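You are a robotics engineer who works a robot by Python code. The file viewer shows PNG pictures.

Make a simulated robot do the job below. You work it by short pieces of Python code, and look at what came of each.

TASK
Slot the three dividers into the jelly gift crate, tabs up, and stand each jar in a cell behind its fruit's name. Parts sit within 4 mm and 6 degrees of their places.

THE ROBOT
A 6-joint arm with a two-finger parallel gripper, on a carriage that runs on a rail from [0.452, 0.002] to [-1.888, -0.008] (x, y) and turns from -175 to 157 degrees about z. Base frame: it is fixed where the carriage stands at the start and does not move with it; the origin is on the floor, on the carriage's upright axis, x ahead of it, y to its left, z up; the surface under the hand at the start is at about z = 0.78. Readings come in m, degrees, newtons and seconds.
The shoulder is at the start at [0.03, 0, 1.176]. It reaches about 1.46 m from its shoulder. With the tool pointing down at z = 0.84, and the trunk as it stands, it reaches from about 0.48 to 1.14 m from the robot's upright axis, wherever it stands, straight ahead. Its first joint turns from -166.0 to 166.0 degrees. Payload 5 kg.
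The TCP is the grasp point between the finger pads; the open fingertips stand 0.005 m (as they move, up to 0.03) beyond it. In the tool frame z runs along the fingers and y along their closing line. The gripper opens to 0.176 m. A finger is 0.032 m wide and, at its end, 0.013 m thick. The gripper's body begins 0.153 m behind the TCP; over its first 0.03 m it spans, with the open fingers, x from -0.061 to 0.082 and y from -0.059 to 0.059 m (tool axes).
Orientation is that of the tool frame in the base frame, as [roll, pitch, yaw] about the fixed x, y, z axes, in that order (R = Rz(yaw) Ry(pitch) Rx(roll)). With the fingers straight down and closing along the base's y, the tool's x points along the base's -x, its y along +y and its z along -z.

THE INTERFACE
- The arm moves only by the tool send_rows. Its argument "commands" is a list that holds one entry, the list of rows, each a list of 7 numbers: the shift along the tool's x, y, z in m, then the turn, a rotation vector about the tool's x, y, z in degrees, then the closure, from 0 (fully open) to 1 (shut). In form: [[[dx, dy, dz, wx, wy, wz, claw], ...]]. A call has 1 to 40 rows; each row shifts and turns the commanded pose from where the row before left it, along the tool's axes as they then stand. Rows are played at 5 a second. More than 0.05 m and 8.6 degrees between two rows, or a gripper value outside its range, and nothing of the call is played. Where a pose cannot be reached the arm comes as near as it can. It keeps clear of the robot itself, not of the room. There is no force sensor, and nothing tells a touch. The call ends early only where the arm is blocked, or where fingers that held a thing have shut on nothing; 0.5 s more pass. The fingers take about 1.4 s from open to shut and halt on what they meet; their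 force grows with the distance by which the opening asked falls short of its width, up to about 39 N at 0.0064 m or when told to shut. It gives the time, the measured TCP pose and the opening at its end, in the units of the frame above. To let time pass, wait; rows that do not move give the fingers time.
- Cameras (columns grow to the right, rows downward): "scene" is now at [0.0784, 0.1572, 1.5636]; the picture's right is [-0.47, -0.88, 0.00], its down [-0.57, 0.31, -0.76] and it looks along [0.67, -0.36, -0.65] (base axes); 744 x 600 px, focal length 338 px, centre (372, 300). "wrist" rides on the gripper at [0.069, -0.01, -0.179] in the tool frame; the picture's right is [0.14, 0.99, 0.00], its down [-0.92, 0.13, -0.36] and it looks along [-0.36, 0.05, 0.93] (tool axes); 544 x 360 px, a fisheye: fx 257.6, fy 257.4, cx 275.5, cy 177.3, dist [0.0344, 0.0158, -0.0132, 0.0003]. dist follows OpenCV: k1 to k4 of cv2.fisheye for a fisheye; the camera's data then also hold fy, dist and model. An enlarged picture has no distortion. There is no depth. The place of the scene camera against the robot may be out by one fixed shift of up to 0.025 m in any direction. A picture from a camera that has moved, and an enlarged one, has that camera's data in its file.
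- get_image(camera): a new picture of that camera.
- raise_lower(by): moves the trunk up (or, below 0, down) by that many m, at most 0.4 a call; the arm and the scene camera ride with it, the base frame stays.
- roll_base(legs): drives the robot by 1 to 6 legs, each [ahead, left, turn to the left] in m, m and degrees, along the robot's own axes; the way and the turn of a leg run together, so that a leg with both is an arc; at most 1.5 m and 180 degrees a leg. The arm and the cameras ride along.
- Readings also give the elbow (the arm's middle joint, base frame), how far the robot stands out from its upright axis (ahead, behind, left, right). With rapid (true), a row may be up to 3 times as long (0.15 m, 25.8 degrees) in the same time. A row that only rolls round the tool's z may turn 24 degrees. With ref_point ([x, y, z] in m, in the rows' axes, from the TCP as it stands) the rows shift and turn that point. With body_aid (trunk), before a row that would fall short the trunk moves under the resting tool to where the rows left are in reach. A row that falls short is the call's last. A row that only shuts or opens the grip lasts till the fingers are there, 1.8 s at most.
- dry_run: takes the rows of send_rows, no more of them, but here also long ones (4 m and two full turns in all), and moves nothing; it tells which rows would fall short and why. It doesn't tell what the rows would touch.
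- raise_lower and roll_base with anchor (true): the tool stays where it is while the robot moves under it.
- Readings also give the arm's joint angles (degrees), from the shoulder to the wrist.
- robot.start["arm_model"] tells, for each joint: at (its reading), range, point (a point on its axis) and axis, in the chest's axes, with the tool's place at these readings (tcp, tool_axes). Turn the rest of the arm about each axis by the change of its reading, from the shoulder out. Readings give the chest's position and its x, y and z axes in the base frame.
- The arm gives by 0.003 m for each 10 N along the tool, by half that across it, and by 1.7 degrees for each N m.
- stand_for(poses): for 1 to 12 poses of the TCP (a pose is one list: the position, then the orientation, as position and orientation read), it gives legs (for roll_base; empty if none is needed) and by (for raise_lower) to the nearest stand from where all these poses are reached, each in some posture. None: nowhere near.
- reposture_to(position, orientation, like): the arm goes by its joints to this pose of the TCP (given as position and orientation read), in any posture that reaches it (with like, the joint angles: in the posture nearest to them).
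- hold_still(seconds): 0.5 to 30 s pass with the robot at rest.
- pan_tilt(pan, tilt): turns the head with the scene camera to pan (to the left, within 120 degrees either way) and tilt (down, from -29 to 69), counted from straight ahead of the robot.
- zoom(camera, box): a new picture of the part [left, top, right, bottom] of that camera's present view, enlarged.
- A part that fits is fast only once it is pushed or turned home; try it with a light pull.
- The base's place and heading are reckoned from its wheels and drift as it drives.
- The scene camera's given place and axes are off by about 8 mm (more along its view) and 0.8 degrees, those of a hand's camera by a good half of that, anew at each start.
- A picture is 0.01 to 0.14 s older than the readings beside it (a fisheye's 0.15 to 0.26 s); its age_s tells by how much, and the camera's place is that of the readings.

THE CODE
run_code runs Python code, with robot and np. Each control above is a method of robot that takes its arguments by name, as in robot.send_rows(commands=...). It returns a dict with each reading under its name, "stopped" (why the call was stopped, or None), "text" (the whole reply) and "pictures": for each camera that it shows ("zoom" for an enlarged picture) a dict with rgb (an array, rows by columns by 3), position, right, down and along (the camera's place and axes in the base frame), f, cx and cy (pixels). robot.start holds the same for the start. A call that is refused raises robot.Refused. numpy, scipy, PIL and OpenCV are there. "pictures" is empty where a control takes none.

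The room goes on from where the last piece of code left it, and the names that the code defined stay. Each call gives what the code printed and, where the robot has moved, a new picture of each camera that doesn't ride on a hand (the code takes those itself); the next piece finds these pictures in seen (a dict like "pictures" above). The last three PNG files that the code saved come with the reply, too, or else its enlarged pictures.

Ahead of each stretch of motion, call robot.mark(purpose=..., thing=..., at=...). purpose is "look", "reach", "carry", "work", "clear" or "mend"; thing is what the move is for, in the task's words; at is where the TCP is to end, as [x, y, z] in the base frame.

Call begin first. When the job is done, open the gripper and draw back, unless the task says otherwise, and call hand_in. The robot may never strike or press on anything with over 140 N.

Request:
begin()

```text
The code runs in /workdir/runs/start0.
clock: 0.0
position: [0.7149, -0.2518, 1.1386]
orientation: [179.9, -0.1, -180.0]
grip_width: 0.176
joint angles: [20.2, 27.2, 0.0, 101.9, 0.0, 50.9, -20.2]
elbow: [0.3495, -0.1152, 1.734]
trunk travel left (down, up): [-0.143, 0.207]
robot x, y, heading: [-0.0004, 0.0009, 0.4]
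stands out: [0.783, 2.119, 0.357, 0.372]
chest position: [-0.0005, 0.0004, 1.1754]
chest axes: [[1.0, 0.0, 0.0], [0.0, 1.0, 0.0], [0.0, 0.0, 1.0]]
head pan, tilt: [-28.2, 40.5]
at 0 s; pictures: scene
```

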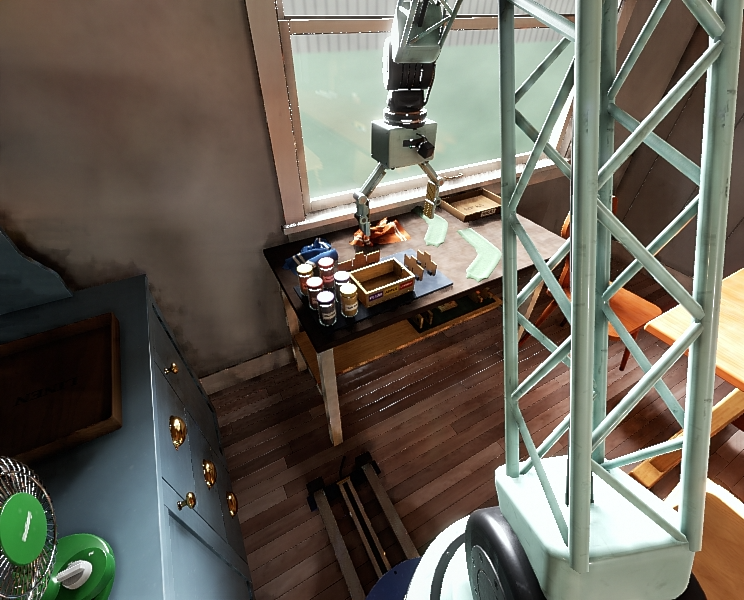

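```python
from PIL import Image
import cv2
print(robot.start.keys())
print(robot.start['text'])
print(robot.start['arm_model'])
def save(p,name):
    Image.fromarray(p['rgb']).save(name)
z=robot.zoom(camera='scene',box=[280,220,460,350])
print(z['text'])
p=z['pictures']['zoom']; print({k:v for k,v in p.items() if k!='rgb'}, p['rgb'].shape)
save(p,'z0.png'); Z0=p
w=robot.get_image(camera='wrist'); W0=w['pictures']['wrist']; save(W0,'w0.png'); print({k:v for k,v in W0.items() if k!='rgb'})
```

```text
dict_keys(['stopped', 'text', 'clock', 'position', 'orientation', 'grip_width', 'joint angles', 'elbow', 'trunk travel left (down, up)', 'robot x, y, heading', 'stands out', 'chest position', 'chest axes', 'head pan, tilt', 'pictures', 'arm_model'])
clock: 0.0
position: [0.7149, -0.2518, 1.1386]
orientation: [179.9, -0.1, -180.0]
grip_width: 0.176
joint angles: [20.2, 27.2, 0.0, 101.9, 0.0, 50.9, -20.2]
elbow: [0.3495, -0.1152, 1.734]
trunk travel left (down, up): [-0.143, 0.207]
robot x, y, heading: [-0.0004, 0.0009, 0.4]
stands out: [0.783, 2.119, 0.357, 0.372]
chest position: [-0.0005, 0.0004, 1.1754]
chest axes: [[1.0, 0.0, 0.0], [0.0, 1.0, 0.0], [0.0, 0.0, 1.0]]
head pan, tilt: [-28.2, 40.5]
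{'at': [20.19, 27.23, 0.0, 101.89, 0.0, 50.89, -20.19], 'range': [[-164.0, 164.0], [-84.0, 118.0], [0.0, 0.0], [2.0, 147.0], [-164.0, 164.0], [-115.0, 115.0], [-172.0, 172.0]], 'point': [[0.03, 0.0, -0.178], [0.03, 0.0, 0.0], [0.1137, -0.0308, 0.1733], [0.3465, -0.1164, 0.557], [0.4828, -0.1665, 0.497], [0.7157, -0.2521, 0.2951], [0.7157, -0.2521, 0.2251]], 'axis': [[0.0, 0.0, -1.0], [0.3451, 0.9386, 0.0], [0.0, 0.0, 0.0], [0.3451, 0.9386, 0.0], [0.7282, -0.2678, -0.6309], [0.3451, 0.9386, 0.0], [-0.0001, 0.0, -1.0]], 'slides': [False, False, False, False, False, False, False], 'tcp': [0.7157, -0.2521, -0.0379], 'tool_axes': [[-1.0, -0.0001, 0.0001], [-0.0001, 1.0, 0.0], [-0.0001, 0.0, -1.0]]}
4.13 times; it has an f, cx and cy of its own
{'position': array([0.0784, 0.1572, 1.5636]), 'right': array([-0.4729, -0.8811,  0.    ]), 'down': array([-0.5721,  0.307 , -0.7606]), 'along': array([ 0.6702, -0.3597, -0.6492]), 'f': 1395.6, 'cx': 380.3, 'cy': 362.0, 'age_s': 0.097} (600, 744, 3)
{'position': array([ 0.6478, -0.2622,  1.319 ]), 'right': array([-1.372e-01,  9.905e-01, -1.000e-04]), 'down': array([0.9234, 0.1279, 0.362 ]), 'along': array([ 0.3585,  0.0496, -0.9322]), 'f': 257.6, 'cx': 275.5, 'cy': 177.3, 'fy': 257.4, 'dist': array([ 0.0344,  0.0158, -0.0132,  0.0003]), 'model': 'fisheye', 'age_s': 0.23}
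at 0 s; pictures: z0.png, w0.png
```

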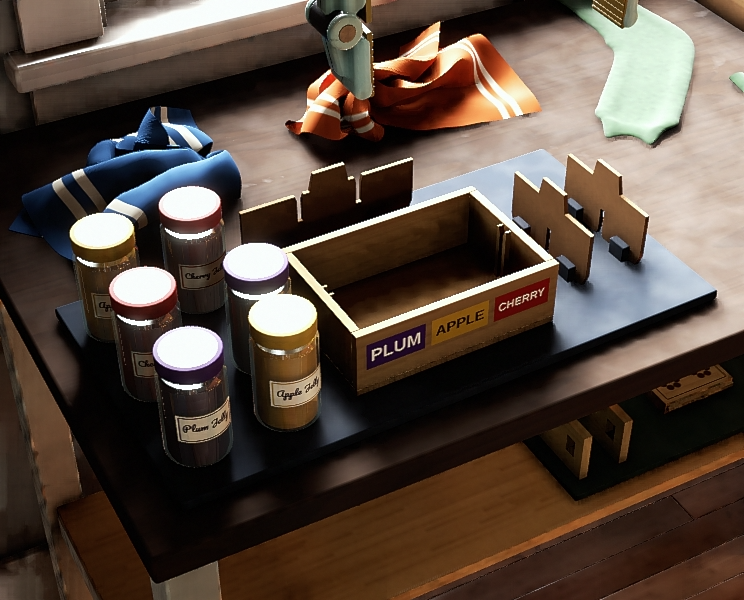

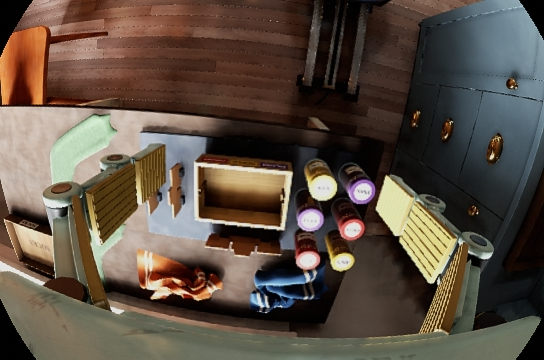

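```python
def zoom(cam,box,name):
    z=robot.zoom(camera=cam,box=box); p=z['pictures']['zoom']; save(p,name); print(name,z['text'],{k:(v.tolist() if hasattr(v,'tolist') else v) for k,v in p.items() if k!='rgb'},p['rgb'].shape); return p
Z1=zoom('scene',[335,235,445,325],'z1.png')
WZ1=zoom('wrist',[135,135,305,270],'wz1.png')
WZ2=zoom('wrist',[275,145,395,280],'wz2.png')
```

```text
z1.png 6.67 times; it has an f, cx and cy of its own {'position': [0.0784, 0.1572, 1.5636], 'right': [-0.4729, -0.8811, 0.0], 'down': [-0.5721, 0.307, -0.7606], 'along': [0.6702, -0.3597, -0.6492], 'f': 2251.0, 'cx': 252.0, 'cy': 433.3, 'age_s': 0.097} (600, 744, 3)
wz1.png 2.83 times; it has an f, cx and cy of its own {'position': [0.6478, -0.2622, 1.319], 'right': [-0.1372, 0.9905, -0.0001], 'down': [0.9234, 0.1279, 0.362], 'along': [0.3585, 0.0496, -0.9322], 'f': 730.0, 'cx': 456.6, 'cy': 187.3, 'age_s': 0.23} (544, 544, 3)
wz2.png 3.61 times; it has an f, cx and cy of its own {'position': [0.6478, -0.2622, 1.319], 'right': [-0.1372, 0.9905, -0.0001], 'down': [0.9234, 0.1279, 0.362], 'along': [0.3585, 0.0496, -0.9322], 'f': 930.9, 'cx': 29.5, 'cy': 125.5, 'age_s': 0.23} (544, 544, 3)
at 0 s; pictures: z1.png, wz1.png, wz2.png
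```

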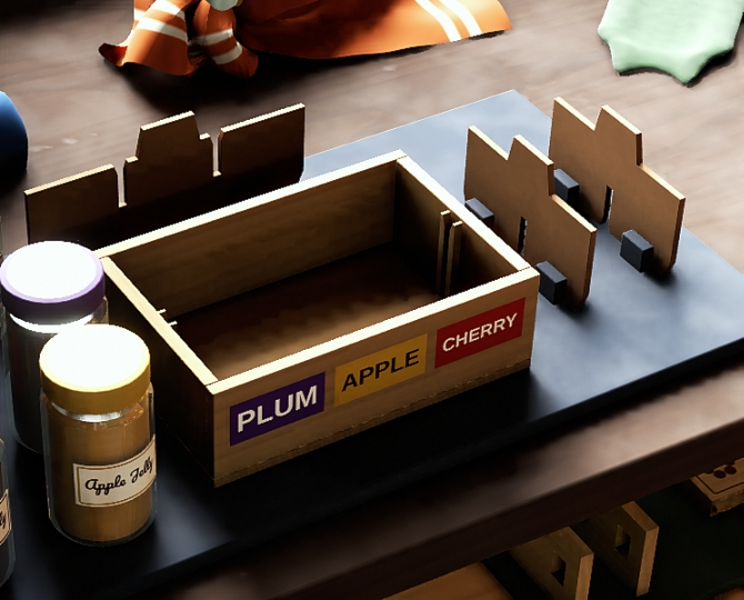

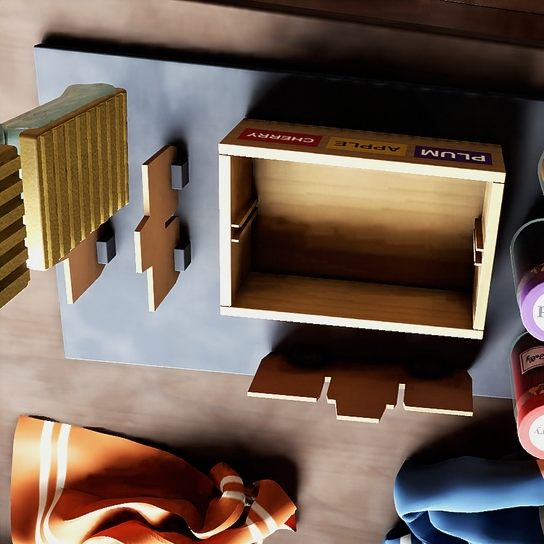

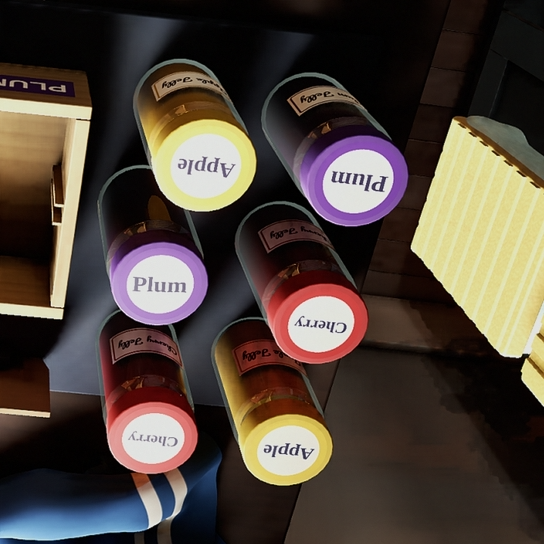

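```python
from scipy.spatial.transform import Rotation as Rot
def ray(p,u,v):
    if p.get('model')=='fisheye':
        K=np.array([[p['f'],0,p['cx']],[0,p['fy'],p['cy']],[0,0,1.]])
        x,y=cv2.fisheye.undistortPoints(np.array([[[u,v]]],float),K,np.array(p['dist']))[0,0]
    else:
        x=(u-p['cx'])/p['f']; y=(v-p['cy'])/p['f']
    d=np.array(p['along'])+x*np.array(p['right'])+y*np.array(p['down'])
    return np.array(p['position']),d/np.linalg.norm(d)
def onz(p,u,v,z):
    o,d=ray(p,u,v); return o+d*(z-o[2])/d[2]
def tri(*obs):
    A=np.zeros((3,3));b=np.zeros(3);rs=[ray(*o) for o in obs]
    for o,d in rs:
        M=np.eye(3)-np.outer(d,d);A+=M;b+=M@o
    X=np.linalg.solve(A,b)
    return X,[np.linalg.norm(np.cross(X-o,d)) for o,d in rs]
def proj(p,X):
    X=np.atleast_2d(X)-p['position']
    x=X@p['right'];y=X@p['down'];z=X@p['along']
    if p.get('model')=='fisheye':
        r=np.hypot(x,y);th=np.arctan2(r,z);k=p['dist']
        td=th*(1+k[0]*th**2+k[1]*th**4+k[2]*th**6+k[3]*th**8)
        return np.c_[p['cx']+p['f']*td*x/r,p['cy']+p['fy']*td*y/r]
    return np.c_[p['cx']+p['f']*x/z,p['cy']+p['f']*y/z]
np.set_printoptions(precision=4,suppress=True,linewidth=150)
WZ3=zoom('wrist',[188,142,298,242],'wz3.png')
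WZ4=zoom('wrist',[198,205,288,285],'wz4.png')
WZ5=zoom('wrist',[130,150,210,230],'wz5.png')
```

```text
wz3.png 4.71 times; it has an f, cx and cy of its own {'position': [0.6478, -0.2622, 1.319], 'right': [-0.1372, 0.9905, -0.0001], 'down': [0.9234, 0.1279, 0.362], 'along': [0.3585, 0.0496, -0.9322], 'f': 1214.5, 'cx': 435.5, 'cy': 197.2, 'age_s': 0.23} (544, 544, 3)
wz4.png 5.58 times; it has an f, cx and cy of its own {'position': [0.6478, -0.2622, 1.319], 'right': [-0.1372, 0.9905, -0.0001], 'down': [0.9234, 0.1279, 0.362], 'along': [0.3585, 0.0496, -0.9322], 'f': 1438.3, 'cx': 470.2, 'cy': -133.0, 'age_s': 0.23} (544, 544, 3)
wz5.png 5.64 times; it has an f, cx and cy of its own {'position': [0.6478, -0.2622, 1.319], 'right': [-0.1372, 0.9905, -0.0001], 'down': [0.9234, 0.1279, 0.362], 'along': [0.3585, 0.0496, -0.9322], 'f': 1453.3, 'cx': 920.7, 'cy': 190.7, 'age_s': 0.23} (544, 544, 3)
at 0 s; pictures: wz3.png, wz4.png, wz5.png
```

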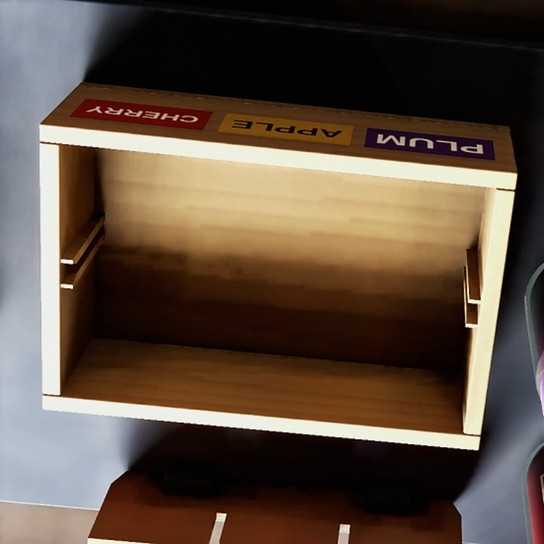

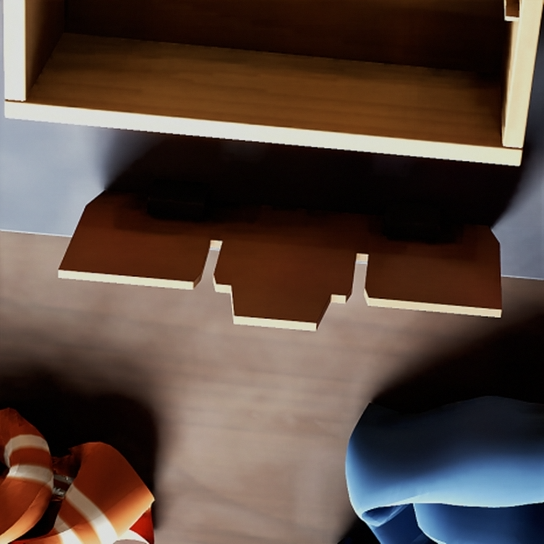

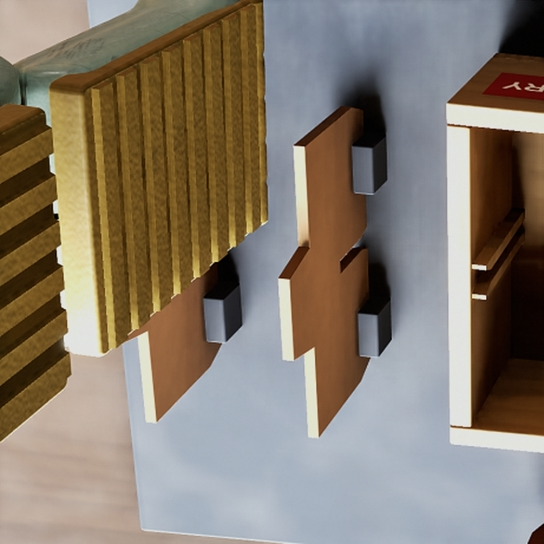

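```python
C={'FR':((Z1,539,273),(WZ3,40,125)),'FL':((Z1,213,393),(WZ3,517,174)),'BR':((Z1,400,150),(WZ3,43,409)),
'FRb':((Z1,529,367),(WZ3,81,83)),'FLb':((Z1,217,487),(WZ3,510,127)),
'Lr':((Z1,304,104),(WZ4,59,273)),'Ll':((Z1,26,193),(WZ4,501,313)),'Ltr':((Z1,194,112),(WZ4,234,320)),'Ltl':((Z1,139,128),(WZ4,316,326)),
'S1n':((Z1,594,230),(WZ5,299,146)),'S1f':((Z1,471,126),(WZ5,313,437)),'S1tn':((Z1,550,164),(WZ5,284,279)),'S1tf':((Z1,518,136),(WZ5,288,360)),'S2f':((Z1,557,97),(WZ5,151,421)),
'mat':((Z1,514,90),(WZ5,141,529)),
'A1':((Z0,282,314),(WZ2,206,166)),'P1':((Z0,188,348),(WZ2,359,180)),'P2':((Z0,255,261),(WZ2,160,285)),'C1':((Z0,142,286),(WZ2,321,324)),'C2':((Z0,190,203),(WZ2,153,439)),'A2':((Z0,102,231),(WZ2,288,452)),
}
for k,o in C.items():
    X,e=tri(*o); print(k,X,np.round(e,4))
for k,(u,v) in dict(FR=(40,125),FL=(517,174),BR=(43,409),BL=(479,450)).items(): print(k,onz(WZ3,u,v,0.85))
```

```text
FR [ 0.7965 -0.385   0.9081] [0.0023 0.0023]
FL [ 0.7977 -0.21    0.8982] [0.0017 0.0017]
BR [ 0.9096 -0.3768  0.9163] [0.0006 0.0006]
FRb [ 0.799  -0.3869  0.8466] [0.0021 0.0021]
FLb [ 0.7972 -0.2101  0.8406] [0.0006 0.0006]
Lr [ 0.9712 -0.3566  0.9148] [0.003 0.003]
Ll [ 0.9852 -0.2015  0.8961] [0.006 0.006]
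Ltr [ 0.977  -0.2948  0.9237] [0.0045 0.0045]
Ltl [ 0.9818 -0.2664  0.9184] [0.0061 0.0061]
S1n [ 0.8163 -0.4305  0.9059] [0.0032 0.0032]
S1f [ 0.9123 -0.4211  0.9162] [0.0003 0.0003]
S1tn [ 0.8512 -0.4264  0.9266] [0.0023 0.0023]
S1tf [ 0.8767 -0.4241  0.9296] [0.0019 0.0019]
S2f [ 0.9093 -0.4708  0.9211] [0.0021 0.0021]
mat [ 0.9861 -0.4996  0.875 ] [0.0009 0.0009]
A1 [ 0.8081 -0.1569  0.9315] [0.0034 0.0034]
P1 [ 0.8077 -0.0837  0.9277] [0.0043 0.0043]
P2 [ 0.8726 -0.1656  0.9331] [0.0046 0.0046]
C1 [ 0.8877 -0.0807  0.9283] [0.0059 0.0059]
C2 [ 0.9646 -0.1514  0.9337] [0.0064 0.0064]
A2 [ 0.9678 -0.078   0.9284] [0.0066 0.0066]
FR [ 0.8191 -0.4002  0.85  ]
FL [ 0.8134 -0.2055  0.85  ]
BR [ 0.9521 -0.3961  0.85  ]
BL [ 0.9465 -0.2011  0.85  ]
at 0 s; pictures: none, as the robot has not moved
```

```python
G1=zoom('scene',[335,110,475,250],'g1.png')
G2=zoom('scene',[345,170,445,250],'g2.png')
Z2=zoom('scene',[280,250,380,335],'z2.png')
```

```text
g1.png 4.29 times; it has an f, cx and cy of its own {'position': [0.0784, 0.1572, 1.5636], 'right': [-0.4729, -0.8811, 0.0], 'down': [-0.5721, 0.307, -0.7606], 'along': [0.6702, -0.3597, -0.6492], 'f': 1447.1, 'cx': 230.6, 'cy': 814.3, 'age_s': 0.097} (600, 744, 3)
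g2.png 7.44 times; it has an f, cx and cy of its own {'position': [0.0784, 0.1572, 1.5636], 'right': [-0.4729, -0.8811, 0.0], 'down': [-0.5721, 0.307, -0.7606], 'along': [0.6702, -0.3597, -0.6492], 'f': 2512.1, 'cx': 200.9, 'cy': 969.6, 'age_s': 0.097} (600, 744, 3)
z2.png 7.06 times; it has an f, cx and cy of its own {'position': [0.0784, 0.1572, 1.5636], 'right': [-0.4729, -0.8811, 0.0], 'down': [-0.5721, 0.307, -0.7606], 'along': [0.6702, -0.3597, -0.6492], 'f': 2383.4, 'cx': 668.5, 'cy': 352.9, 'age_s': 0.097} (600, 744, 3)
at 0 s; pictures: g1.png, g2.png, z2.png
```

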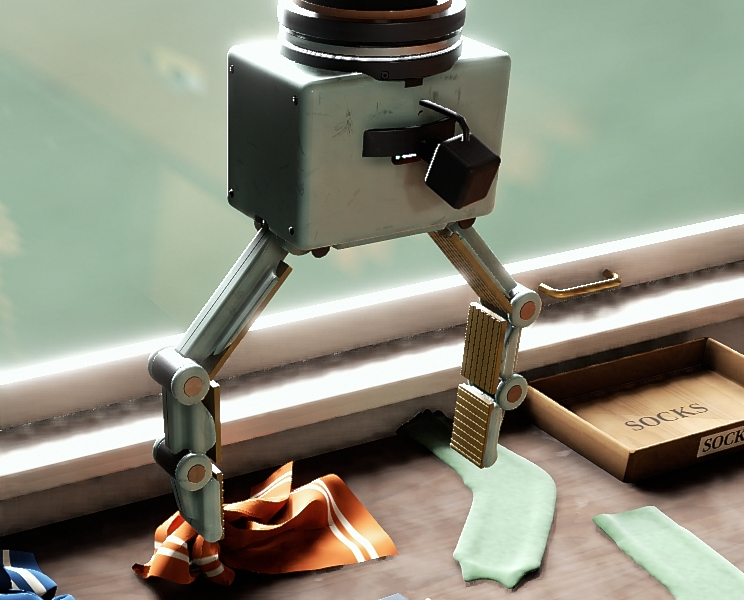

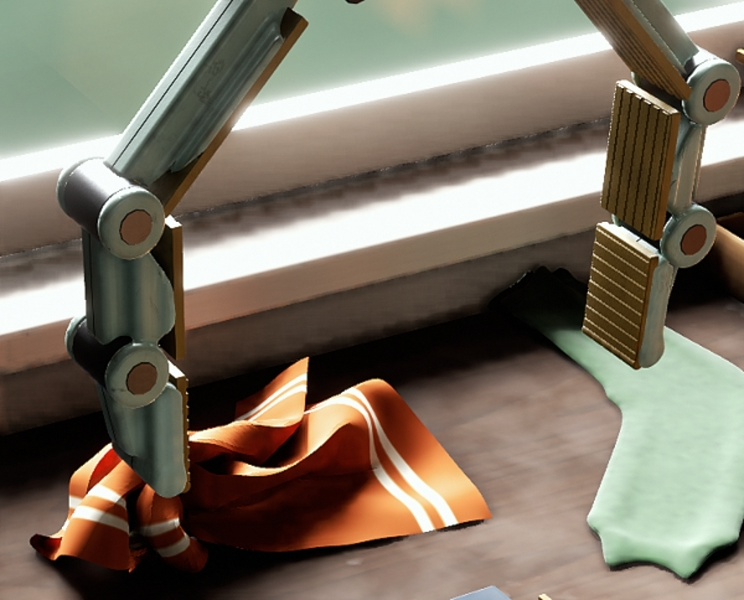

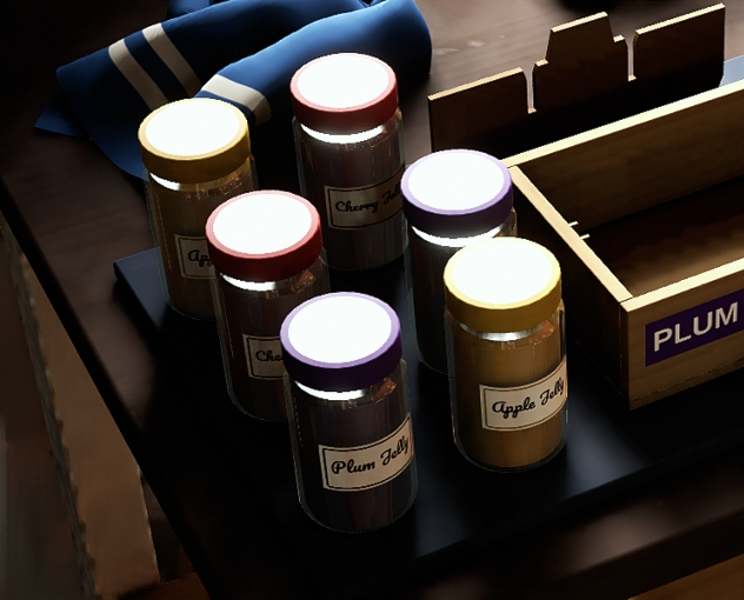

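```python
P0=np.array(robot.start['position']);print(P0,robot.start['orientation'])
tips=np.array([[P0[0]+sx*0.016,P0[1]+sy*0.088,P0[2]-0.005] for sy in (-1,1) for sx in (-1,1)])
print(proj(G2,tips))
F1=zoom('wrist',[80,130,200,250],'f1.png')
F2=zoom('wrist',[355,160,485,290],'f2.png')
print(proj(F1,tips[:2]),proj(F2,tips[2:]))
```

```text
[ 0.7149 -0.2518  1.1386] [179.9, -0.1, -180.0]
[[616.252  450.6437]
 [563.8377 411.7043]
 [168.0408 577.5811]
 [123.1926 532.4062]]
f1.png 3.27 times; it has an f, cx and cy of its own {'position': [0.6478, -0.2622, 1.319], 'right': [-0.1372, 0.9905, -0.0001], 'down': [0.9234, 0.1279, 0.362], 'along': [0.3585, 0.0496, -0.9322], 'f': 842.4, 'cx': 797.5, 'cy': 218.2, 'age_s': 0.23} (544, 544, 3)
f2.png 2.70 times; it has an f, cx and cy of its own {'position': [0.6478, -0.2622, 1.319], 'right': [-0.1372, 0.9905, -0.0001], 'down': [0.9234, 0.1279, 0.362], 'along': [0.3585, 0.0496, -0.9322], 'f': 695.9, 'cx': -221.7, 'cy': 95.1, 'age_s': 0.23} (544, 544, 3)
[[420.3537  83.9285]
 [423.5138 216.9061]] [[ 99.4757  69.0301]
 [ 66.995  169.5693]]
at 0 s; pictures: f1.png, f2.png
```

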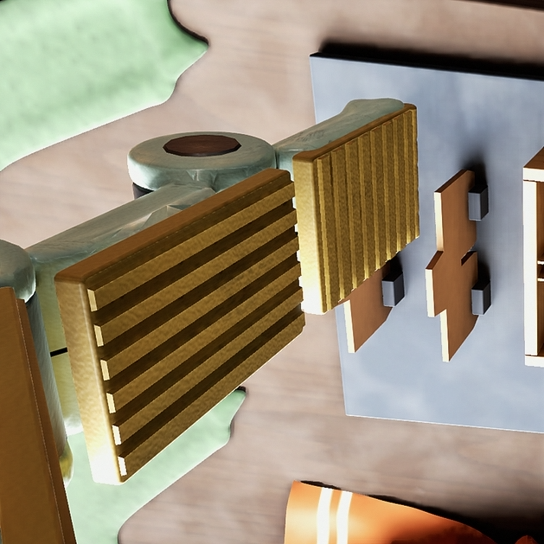

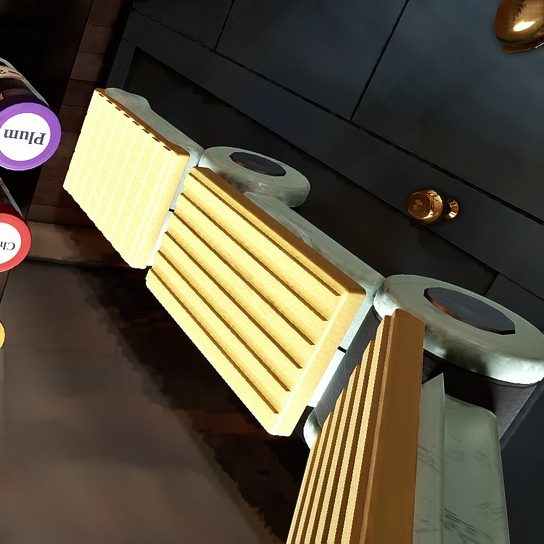

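```python
from scipy.optimize import least_squares
def corr(p,c):
    # c: dpos(3) and rotvec(3, rad) in the camera's own axes
    R=np.c_[p['right'],p['down'],p['along']]
    U,_,Vt=np.linalg.svd(R);R=U@Vt
    R2=R@Rot.from_rotvec(c[3:6]).as_matrix()
    q=dict(p);q['position']=p['position']+R@c[:3];q['right'],q['down'],q['along']=R2.T
    return q
def isscene(p): return p['position'][0]<0.4
def rz(a): return np.array([[np.cos(a),-np.sin(a),0],[np.sin(a),np.cos(a),0],[0,0,1]])
names=['cx','cy','ca','cL','cW','zt','zm','Lx','Ly','La','LL','zd','ztab','tw','S1x','S1y','S1a','SL','S2x','S2y','S2a','zj','mx','my']+[j+a for j in ['A1','P1','P2','C1','C2','A2'] for a in 'xy']
x0=[.88,-.3,0,.195,.133,.85,.79,.99,-.3,0,.176,.85,.87,.03,.88,-.45,0,.115,.88,-.5,0,.89,1.0,-.52]+[.82,-.15,.82,-.08,.9,-.15,.9,-.08,.98,-.15,.98,-.08]
def pts(g):
    o={}
    def T(x,y,a,l): return np.array([g[x],g[y],0])+rz(g[a])@np.array(l)
    for k,sx,sy in [('FR',-1,-1),('FL',-1,1),('BR',1,-1),('BL',1,1)]:
        o[k]=T('cx','cy','ca',[sx*g['cW']/2,sy*g['cL']/2,g['zt']]);o[k+'b']=T('cx','cy','ca',[sx*g['cW']/2,sy*g['cL']/2,g['zm']])
    for k,s in [('r',-1),('l',1)]:
        o['L'+k]=T('Lx','Ly','La',[0,s*g['LL']/2,g['zd']]);o['Lt'+k]=T('Lx','Ly','La',[0,s*g['tw']/2,g['ztab']])
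    for S in ['S1','S2']:
        for k,s in [('n',-1),('f',1)]:
            o[S+k]=T(S+'x',S+'y',S+'a',[s*g['SL']/2,0,g['zd']]);o[S+'t'+k]=T(S+'x',S+'y',S+'a',[s*g['tw']/2,0,g['ztab']])
    for j in ['A1','P1','P2','C1','C2','A2']: o[j]=np.array([g[j+'x'],g[j+'y'],g['zj']])
    o['mat']=np.array([g['mx'],g['my'],g['zm']])
    for i in range(4): o['tip%d'%i]=tips[i]
    return o
OBS=[(k,)+o for k,os in C.items() for o in os]+[('BL',WZ3,479,450),('S2n',Z1,683,198),('S2tn',Z1,638,134),('S2tf',Z1,605,106),
 ('tip0',G2,637,368),('tip1',G2,583,329),('tip2',G2,190,490),('tip0',F1,416,107),('tip1',F1,419,237),('tip2',F2,96,89),('tip3',F2,63,187)]
def res(x):
    g=dict(zip(names,x[12:]));P=pts(g);r=[]
    for k,p,u,v in OBS:
        q=corr(p,x[:6] if isscene(p) else x[6:12])
        r+=list((proj(q,P[k])[0]-[u,v])/(p['f']/300*0.35))
    r+=list(x[:3]/0.02)+list(x[3:6]/0.012)+list(x[6:9]/0.004)+list(x[9:12]/0.007)
    return np.array(r)
s=least_squares(res,np.r_[np.zeros(12),x0],x_scale=0.01)
sd=np.sqrt(np.diag(np.linalg.inv(s.jac.T@s.jac)))
print(s.x[:12],sd[:12],np.sqrt(np.mean(s.fun**2)))
for n,v,e in zip(names,s.x[12:],sd[12:]): print(n,round(v,4),round(e,4))
print([(o[0],np.round(s.fun[2*i:2*i+2],1).tolist()) for i,o in enumerate(OBS) if np.abs(s.fun[2*i:2*i+2]).max()>1])
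```

```text
[-0.0105  0.0237 -0.0003 -0.0058  0.0043 -0.0003  0.001  -0.0055 -0.0001 -0.0015  0.0002 -0.0029] [0.0033 0.0035 0.0066 0.0042 0.004  0.0025 0.001  0.0009 0.0003 0.0042 0.0041 0.0013] 0.37003777410081623
cx 0.8749 0.0027
cy -0.2995 0.0013
ca 0.0329 0.0026
cL 0.1921 0.0016
cW 0.1312 0.0013
zt 0.8556 0.0036
zm 0.7946 0.0042
Lx 1.0121 0.004
Ly -0.2854 0.0015
La 0.0315 0.0064
LL 0.1745 0.0018
zd 0.85 0.004
ztab 0.8677 0.0039
tw 0.0314 0.0007
S1x 0.894 0.0029
S1y -0.4473 0.0022
S1a 0.03 0.0072
SL 0.1148 0.0014
S2x 0.8955 0.0031
S2y -0.5061 0.0028
S2a 0.027 0.0158
zj 0.8932 0.0031
mx 1.0436 0.0045
my -0.5401 0.0033
A1x 0.8155 0.0019
A1y -0.1492 0.0014
P1x 0.8122 0.0019
P1y -0.072 0.0019
P2x 0.8856 0.0025
P2y -0.1589 0.0014
C1x 0.897 0.0026
C1y -0.0694 0.002
C2x 0.9839 0.0034
C2y -0.144 0.0017
A2x 0.9819 0.0034
A2y -0.0668 0.0022
[('FLb', [-1.0, 0.3]), ('Ltl', [1.3, 0.2])]
at 0 s; pictures: none, as the robot has not moved
```

```python
def Ryaw(y): return Rot.from_euler('xyz',[180,0,y],degrees=True)
cmd=dict(p=np.array([0.7155,-0.2520,1.1382]),R=Ryaw(180),c=0.0,yaw=180.)
LOG=[]
def plan(wps,v=0.18,w=35.,blend=0.0,nmin=2,cfrac=1.0):
    # wps: list of (pos,yaw,claw); eased polyline with rounded corners
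    Q=np.array([np.r_[cmd['p'],cmd['yaw'],cmd['c']]]+[np.r_[p,y,c] for p,y,c in wps],float)
    pts_=[Q[0]]
    for i in range(1,len(Q)-1):
        a,b,c=Q[i-1],Q[i],Q[i+1]
        la,lc=np.linalg.norm((b-a)[:3]),np.linalg.norm((c-b)[:3])
        if blend>0 and la>1e-6 and lc>1e-6:
            s0=b+(a-b)*min(blend/la,.5);s1=b+(c-b)*min(blend/lc,.5)
            for t in np.linspace(0,1,12): pts_.append((1-t)**2*s0+2*t*(1-t)*b+t*t*s1)
        else: pts_.append(b)
    pts_.append(Q[-1]);pts_=np.array(pts_)
    d=np.diff(pts_,axis=0);T=np.r_[0,np.cumsum(np.maximum(np.maximum(np.linalg.norm(d[:,:3],axis=1)/v,np.abs(d[:,3])/w),1e-6))]
    ramp=min(0.6,T[-1]);tot=T[-1]+ramp;n=max(nmin,int(np.ceil(tot/0.2)))
    tt=np.linspace(0,tot,2001);vel=np.minimum(1,np.minimum(tt,tot-tt)/ramp);S=np.cumsum(vel);S=S/S[-1]*T[-1]
    ss=np.interp(np.linspace(0,tot,n+1)[1:],tt,S)
    return np.array([[np.interp(s_,T,pts_[:,k]) for k in range(5)] for s_ in ss])
def rows_of(path):
    p,R=cmd['p'].copy(),cmd['R'];rows=[]
    for q in path:
        R2=Ryaw(q[3]);rows.append([float(a) for a in np.r_[R.inv().apply(q[:3]-p),(R.inv()*R2).as_rotvec(degrees=True),np.clip(q[4],0,1)]]);p,R=q[:3],R2
    return rows
def report(r):
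    global last
    last=r;LOG.append((cmd['p'].copy(),cmd['yaw'],cmd['c'],np.array(r['position']),np.array(r['orientation']),r['grip_width']))
    print('stopped',r['stopped'],'cmd',cmd['p'],round(cmd['yaw'],2),'meas',r['position'],r['orientation'],'err mm',np.round((np.array(r['position'])-cmd['p'])*1e3,1),'w',r['grip_width'],'t',r['clock'],'chest',r.get('chest position'))
def go(wps,**k):
    path=plan(wps,**k);rows=rows_of(path);assert len(rows)<=40,len(rows)
    r=robot.send_rows(commands=[rows]);q=path[-1]
    cmd.update(p=q[:3].copy(),yaw=q[3],R=Ryaw(q[3]),c=q[4]);report(r)
    if r['stopped']: print(r['text'])
    return r
def grip(c):
    r=robot.send_rows(commands=[[[0,0,0,0,0,0,float(c)]]]);cmd['c']=c;report(r);return r
def wshot(name):
    p=robot.get_image(camera='wrist')['pictures']['wrist'];save(p,name);return p
def zoom(cam,box,name=None):
    p=robot.zoom(camera=cam,box=[int(round(b)) for b in box])['pictures']['zoom'];p=dict(p);p['stop']=len(LOG)
    if name: save(p,name)
    return p
print(robot.dry_run(commands=[rows_of(plan([([1.012,-0.285,0.95],91.8,.75),([1.012,-0.285,0.87],91.8,.75)]))])['text'])
robot.mark(purpose='reach',thing='long divider',at=[1.012,-0.285,0.872])
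r=go([([0.90,-0.273,1.02],125,0.5)])
print(r['text'])
W1=wshot('w1.png')
```

```text
every row is in reach
stopped None cmd [ 0.9   -0.273  1.02 ] 125.0 meas [0.9001, -0.2724, 1.0214] [-179.7, 0.0, 124.8] err mm [0.1 0.6 1.4] w 0.0867 t 2.9 chest [-0.0006, 0.0003, 1.1754]
clock: 2.9
position: [0.9001, -0.2724, 1.0214]
orientation: [-179.7, 0.0, 124.8]
grip_width: 0.0867
joint angles: [17.3, 46.6, 0.0, 78.8, -0.2, 54.8, 38.0]
elbow: [0.5121, -0.1505, 1.5901]
joints allow a turn about the tool's z of: [130.0, -210.0]
trunk travel left (down, up): [-0.143, 0.207]
robot x, y, heading: [-0.0004, 0.0009, 0.4]
stands out: [0.972, 2.119, 0.356, 0.339]
chest position: [-0.0006, 0.0003, 1.1754]
chest axes: [[1.0, 0.0, 0.0001], [0.0, 1.0, 0.0001], [-0.0001, -0.0001, 1.0]]
head pan, tilt: [-28.2, 40.5]
at 3 s; pictures: scene, w1.png
```

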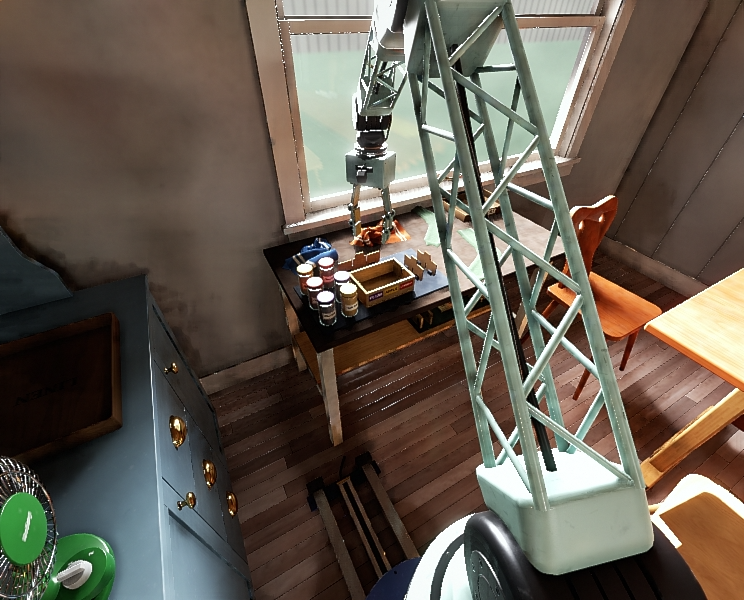

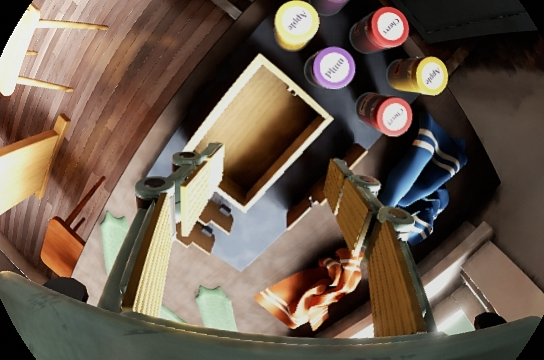

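```python
A1=zoom('wrist',[175,48,345,218],'a1.png')
A2=zoom('wrist',[270,0,455,145],'a2.png')
A3=zoom('wrist',[170,125,375,280],'a3.png')
A4=zoom('scene',[330,190,430,270])
A5=zoom('wrist',[245,45,340,140])
print({k:v for k,v in A1.items() if k!='rgb'})
g=dict(zip(names,s.x[12:]));P=pts(g)
for n,im in [('A1',A1),('A2',A2),('A3',A3)]:
    q=corr(im,s.x[6:12]);print(n,{k:np.round(proj(q,X)[0]).tolist() for k,X in P.items() if (proj(q,X)>0).all() and (proj(q,X)<544).all()})
```

```text
{'position': array([ 0.8521, -0.2211,  1.1998]), 'right': array([ 0.7335,  0.6796, -0.0039]), 'down': array([ 0.6348, -0.683 ,  0.3613]), 'along': array([ 0.2429, -0.2675, -0.9324]), 'f': 732.4, 'cx': 325.0, 'cy': 419.9, 'age_s': 0.239, 'stop': 1}
A1 {'FR': [21.0, 370.0], 'FRb': [63.0, 338.0], 'FL': [271.0, 38.0], 'FLb': [280.0, 54.0], 'BR': [231.0, 525.0], 'BRb': [244.0, 476.0], 'BL': [491.0, 249.0], 'BLb': [468.0, 232.0], 'Ltr': [451.0, 502.0], 'Ltl': [495.0, 460.0], 'S1n': [8.0, 465.0], 'S1tn': [63.0, 529.0], 'P2': [503.0, 85.0]}
A2 {'BL': [135.0, 443.0], 'BLb': [118.0, 431.0], 'Ll': [210.0, 513.0], 'A1': [61.0, 197.0], 'P1': [179.0, 39.0], 'P2': [144.0, 323.0], 'C1': [300.0, 190.0], 'C2': [283.0, 434.0], 'A2': [403.0, 319.0]}
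A3 {'FR': [24.0, 160.0], 'FRb': [60.0, 133.0], 'BR': [202.0, 291.0], 'BRb': [212.0, 249.0], 'BL': [421.0, 57.0], 'BLb': [401.0, 44.0], 'Lr': [306.0, 332.0], 'Ltr': [387.0, 272.0], 'Ll': [507.0, 138.0], 'Ltl': [425.0, 236.0], 'S1n': [13.0, 240.0], 'S1tn': [59.0, 294.0], 'S1f': [161.0, 344.0], 'S1tf': [102.0, 323.0], 'S2tn': [7.0, 355.0], 'S2f': [109.0, 399.0], 'S2tf': [49.0, 382.0], 'mat': [188.0, 441.0]}
at 3 s; pictures: a1.png, a2.png, a3.png
```

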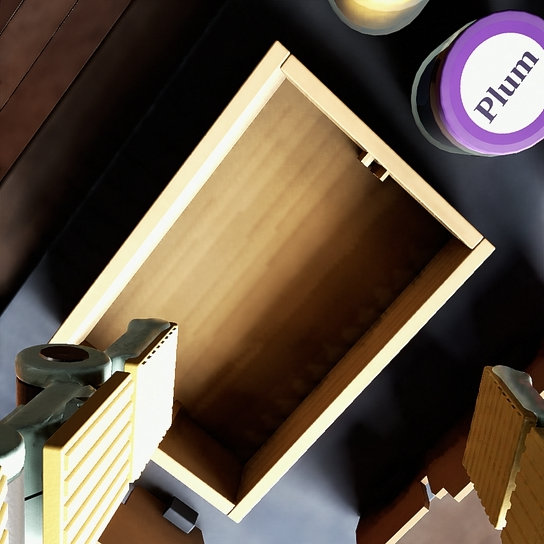

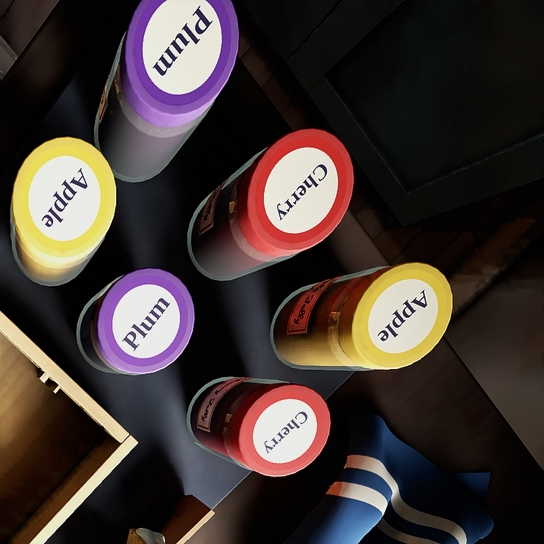

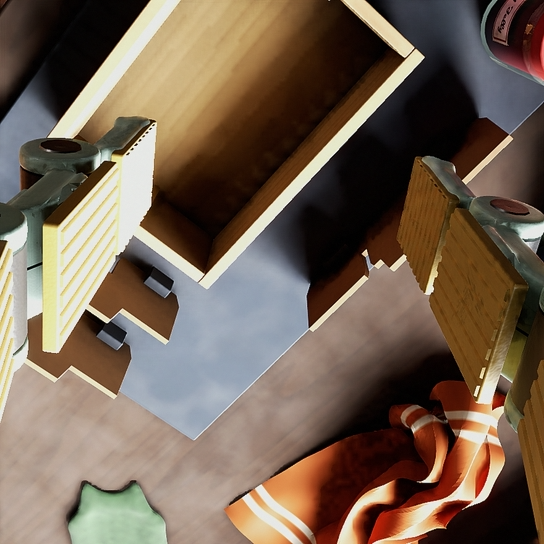

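```python
for p_ in [Z0,Z1,Z2,G1,G2,F1,F2,WZ1,WZ2,WZ3,WZ4,WZ5]: p_['stop']=0
POSE={0:(P0,np.array(robot.start['orientation'])),1:(LOG[0][3],LOG[0][4])}
def fitcircle(xy):
    A=np.c_[2*xy,np.ones(len(xy))];c=np.linalg.lstsq(A,(xy**2).sum(1),rcond=None)[0];r=np.sqrt(c[2]+c[0]**2+c[1]**2)
    o=least_squares(lambda a:np.linalg.norm(xy-a[:2],axis=1)-a[2],[c[0],c[1],r],loss='soft_l1',f_scale=0.0002)
    return o.x[:2],o.x[2],np.std(o.fun)
def lid(p,u,v,z=0.893,c=None):
    im=p['rgb'].astype(int);m=((im.min(2)>200)&(im.max(2)-im.min(2)<38)).astype(np.uint8)
    cs,_=cv2.findContours(m,cv2.RETR_EXTERNAL,cv2.CHAIN_APPROX_NONE)
    cs=[k for k in cs if cv2.pointPolygonTest(cv2.convexHull(k),(float(u),float(v)),False)>0]
    k=max(cs,key=cv2.contourArea)[:,0].astype(float)
    q=corr(p,(s.x[:6] if isscene(p) else s.x[6:12]) if c is None else c)
    xy=np.array([onz(q,a,b,z)[:2] for a,b in k]);c_,r,e=fitcircle(xy)
    return proj(q,np.r_[c_,z])[0],c_,r,e
OBS+=[('FL',A1,277,40),('BL',A1,495,248),('BR',A1,237,523),('A1',A2,64,196),('P1',A2,182,38),('P2',A2,146,321),('C1',A2,301,189),('C2',A2,285,431),('A2',A2,404,316),('Ll',A2,212,512),
('Lr',A3,311,329),('Ll',A3,510,137),('S1f',A3,166,341),('S2f',A3,113,396),('S2tf',A3,54,380),('mat',A3,194,439)]
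JN=['A1','P1','P2','C1','C2','A2']
for i,o in enumerate(OBS):
    if o[0] in JN:
        try:
            uv,c_,r_,e=lid(*o[1:]);print(o[0],o[2:],uv,c_,round(r_,4),round(e,5))
            if e<0.0006: OBS[i]=(o[0],o[1],uv[0]+.5,uv[1]+.5)
        except Exception as ex: print(o[0],ex)
# fingertip observations: (picture,u,v,tool x sign,tool y sign,width key)
TOBS=[(p,u,v,-1 if k in('tip1','tip3') else 1,-1 if k in('tip0','tip1') else 1,0) for k,p,u,v in OBS if k.startswith('tip')]
OBS=[o for o in OBS if not o[0].startswith('tip')]
TOBS+=[(A1,178,324,1,-1,1),(A1,173,420,-1,-1,1),(A1,485,366,1,1,1),(A1,463,462,-1,1,1)]
WID={0:0.176,1:0.0867}
g=dict(zip(names,s.x[12:]));CS=s.x[:6].copy();CW=s.x[6:12].copy()
def camfix(p,cs,cw,dp):
    if isscene(p): return corr(p,cs)
    q=corr(p,cw)
    if dp is not None:
        t=POSE[p['stop']][0];R=Rot.from_rotvec(dp[3:]).as_matrix()
        q['position']=t+dp[:3]+R@(q['position']-t)
        for k in ('right','down','along'): q[k]=R@q[k]
    return q
def bundle(show=True):
    global g,CS,CW,DP,EXT,SD
    st=sorted(POSE);wk=sorted(WID);n=len(names)
    def un(x): return dict(zip(names,x[12:12+n])),{k:x[12+n+6*i:18+n+6*i] for i,k in enumerate(st)},dict(zip(wk,x[12+n+6*len(st):]))
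    def res(x):
        g_,dp,ext=un(x);P=pts(g_);r=[];cache={}
        def cam(p):
            if id(p) not in cache: cache[id(p)]=camfix(p,x[:6],x[6:12],dp.get(p['stop']))
            return cache[id(p)]
        for k,p,u,v in OBS: r+=list((proj(cam(p),P[k])[0]-[u,v])/max(1.0,p['f']/1300))
        for p,u,v,sx,sy,w in TOBS:
            t,o=POSE[p['stop']];d=dp[p['stop']]
            X=t+d[:3]+(Rot.from_rotvec(d[3:])*Rot.from_euler('xyz',o,degrees=True)).apply([sx*0.0157,sy*WID[w]/2,ext[w]])
            r+=list((proj(cam(p),X)[0]-[u,v])/max(2.0,p['f']/800))
        r+=list(x[:3]/0.02)+list(x[3:6]/0.012)+list(x[6:9]/0.004)+list(x[9:12]/0.007)
        for k in st: r+=list(dp[k][:3]/0.0004)+list(dp[k][3:]/0.0012)
        r.append((ext[0]-0.005)/0.0007)
        return np.array(r)
    o=least_squares(res,np.r_[CS,CW,[g[k] for k in names],np.zeros(6*len(st)),[0.02]*len(wk)],x_scale=0.01,loss='soft_l1',f_scale=1.5)
    sd=np.sqrt(np.diag(np.linalg.pinv(o.jac.T@o.jac)));CS,CW=o.x[:6],o.x[6:12];g,DP,EXT=un(o.x);SD=dict(zip(names,sd[12:]))
    print('CS',CS,'CW',CW,sd[6:12],'rms',np.sqrt(np.mean(o.fun**2)));print(EXT,DP)
    print('; '.join('%s %.4f(%.1f)'%(k,g[k],SD[k]*1e3) for k in names))
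    print([(a[0] if isinstance(a[0],str) else 'tip',i,np.round(o.fun[2*i:2*i+2],1).tolist()) for i,a in enumerate(OBS+TOBS) if np.abs(o.fun[2*i:2*i+2]).max()>1.5])
bundle()
```

```text
A1 (282, 314) [280.046  311.6673] [ 0.8195 -0.1488] 0.0256 0.0052
A1 (206, 166) [205.2719 165.8813] [ 0.8155 -0.1496] 0.017 0.00015
P1 (188, 348) [186.5209 346.2716] [ 0.8152 -0.072 ] 0.0231 0.0008
P1 (359, 180) [357.5559 181.2844] [ 0.8131 -0.0724] 0.0171 0.00014
P2 (255, 261) [414.0123 254.2001] [ 0.8351 -0.2724] 0.0875 0.02072
P2 (160, 285) [159.6429 284.189 ] [ 0.8852 -0.1592] 0.0172 0.00016
C1 (142, 286) [142.0536 284.4504] [ 0.8993 -0.0701] 0.023 0.00064
C1 (321, 324) [320.5019 324.0381] [ 0.8972 -0.0697] 0.0168 0.00017
C2 (190, 203) [189.0549 202.5551] [ 0.9849 -0.1441] 0.0243 0.00044
C2 (153, 439) [152.5933 438.2872] [ 0.9837 -0.1442] 0.017 0.00019
A2 (102, 231) [101.411  228.9297] [ 0.9834 -0.0677] 0.0233 0.00065
A2 (288, 452) [287.5875 450.3964] [ 0.9813 -0.067 ] 0.0166 0.0002
A1 (64, 196) [ 63.8621 198.9785] [ 0.8172 -0.1486] 0.0167 0.00012
P1 (182, 38) [181.5212  45.3637] [ 0.8146 -0.0725] 0.0169 0.00047
P2 (146, 321) [145.6051 321.6341] [ 0.886  -0.1578] 0.017 0.00013
C1 (301, 189) [300.1642 190.9319] [ 0.8975 -0.0694] 0.0169 0.00013
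C2 (285, 431) [284.2618 431.3766] [ 0.9834 -0.1427] 0.0169 0.00016
A2 (404, 316) [401.5458 316.9149] [ 0.9806 -0.0668] 0.0163 0.00021
CS [-0.0084  0.0217 -0.0091 -0.0111  0.0012 -0.002 ] CW [ 0.0008 -0.0047  0.0006 -0.0004  0.0012 -0.0027] [0.0006 0.0006 0.0009 0.0021 0.0024 0.0027] rms 0.8898414723507879
{0: np.float64(0.004928425635640536), 1: np.float64(0.034786286761340234)} {0: array([-0.0001,  0.0001, -0.0006, -0.0001,  0.0004,  0.0012]), 1: array([ 0.0001, -0.0001,  0.0006, -0.0002, -0.0001, -0.0009])}
cx 0.8777(0.7); cy -0.2994(0.6); ca 0.0341(3.1); cL 0.1942(0.7); cW 0.1326(0.5); zt 0.8490(1.7); zm 0.7869(2.0); Lx 1.0166(1.1); Ly -0.2849(0.8); La 0.0322(4.5); LL 0.1763(0.8); zd 0.8430(1.9); ztab 0.8611(1.8); tw 0.0317(0.4); S1x 0.8973(0.8); S1y -0.4488(0.9); S1a 0.0341(5.3); SL 0.1159(0.6); S2x 0.8988(1.0); S2y -0.5085(1.2); S2a 0.0325(10.3); zj 0.8876(1.5); mx 1.0487(1.5); my -0.5422(1.5); A1x 0.8177(0.8); A1y -0.1476(0.7); P1x 0.8150(0.9); P1y -0.0700(1.0); P2x 0.8879(0.8); P2y -0.1571(0.8); C1x 0.8998(1.0); C1y -0.0669(1.0); C2x 0.9872(1.1); C2y -0.1419(0.9); A2x 0.9844(1.2); A2y -0.0642(1.1)
[('FLb', 8, [-2.0, 0.9]), ('Ltl', 16, [2.0, 0.2]), ('mat', 61, [-1.6, 0.1]), ('tip', 69, [4.4, 1.9]), ('tip', 70, [3.1, 2.9]), ('tip', 71, [-5.0, 0.9]), ('tip', 72, [-4.7, -0.0])]
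at 3 s; pictures: none, as the robot has not moved
```

```python
for p,k in [(W0,0),(W1,1)]:
    t,o=POSE[k];R=Rot.from_euler('xyz',o,degrees=True)
    print(R.inv().apply(p['position']-t),R.inv().apply(p['right']),R.inv().apply(p['down']),R.inv().apply(p['along']))
for p,t,y in [(W0,[0.7155,-0.2520,1.1382],180),(W1,[.9,-.273,1.02],125)]:
    R=Ryaw(y);print(R.inv().apply(p['position']-t),R.inv().apply(p['right']),R.inv().apply(p['down']),R.inv().apply(p['along']))
r=robot.get_image(camera='wrist');print(r['text'],r['pictures']['wrist']['position']);print(seen['scene']['position'],seen['scene']['along'])
save(A4,'a4.png');save(A5,'a5.png')
```

```text
[ 0.0674 -0.0101 -0.1803] [0.1372 0.9905 0.0021] [-0.9228  0.1285 -0.3634] [-0.3601  0.048   0.9317]
[ 0.0695 -0.0111 -0.1783] [ 0.1394  0.9902 -0.0013] [-0.9231  0.1296 -0.362 ] [-0.3583  0.0517  0.9321]
[ 0.0677 -0.0102 -0.1808] [0.1372 0.9905 0.0001] [-0.9234  0.1279 -0.362 ] [-0.3585  0.0496  0.9322]
[ 0.07   -0.0095 -0.1798] [0.136  0.9907 0.0039] [-0.9236  0.1282 -0.3613] [-0.3584  0.0455  0.9324]
taken [ 0.8521 -0.2211  1.1998]
[0.0783 0.1571 1.5636] [ 0.6702 -0.3596 -0.6492]
at 3 s; pictures: a4.png, a5.png
```

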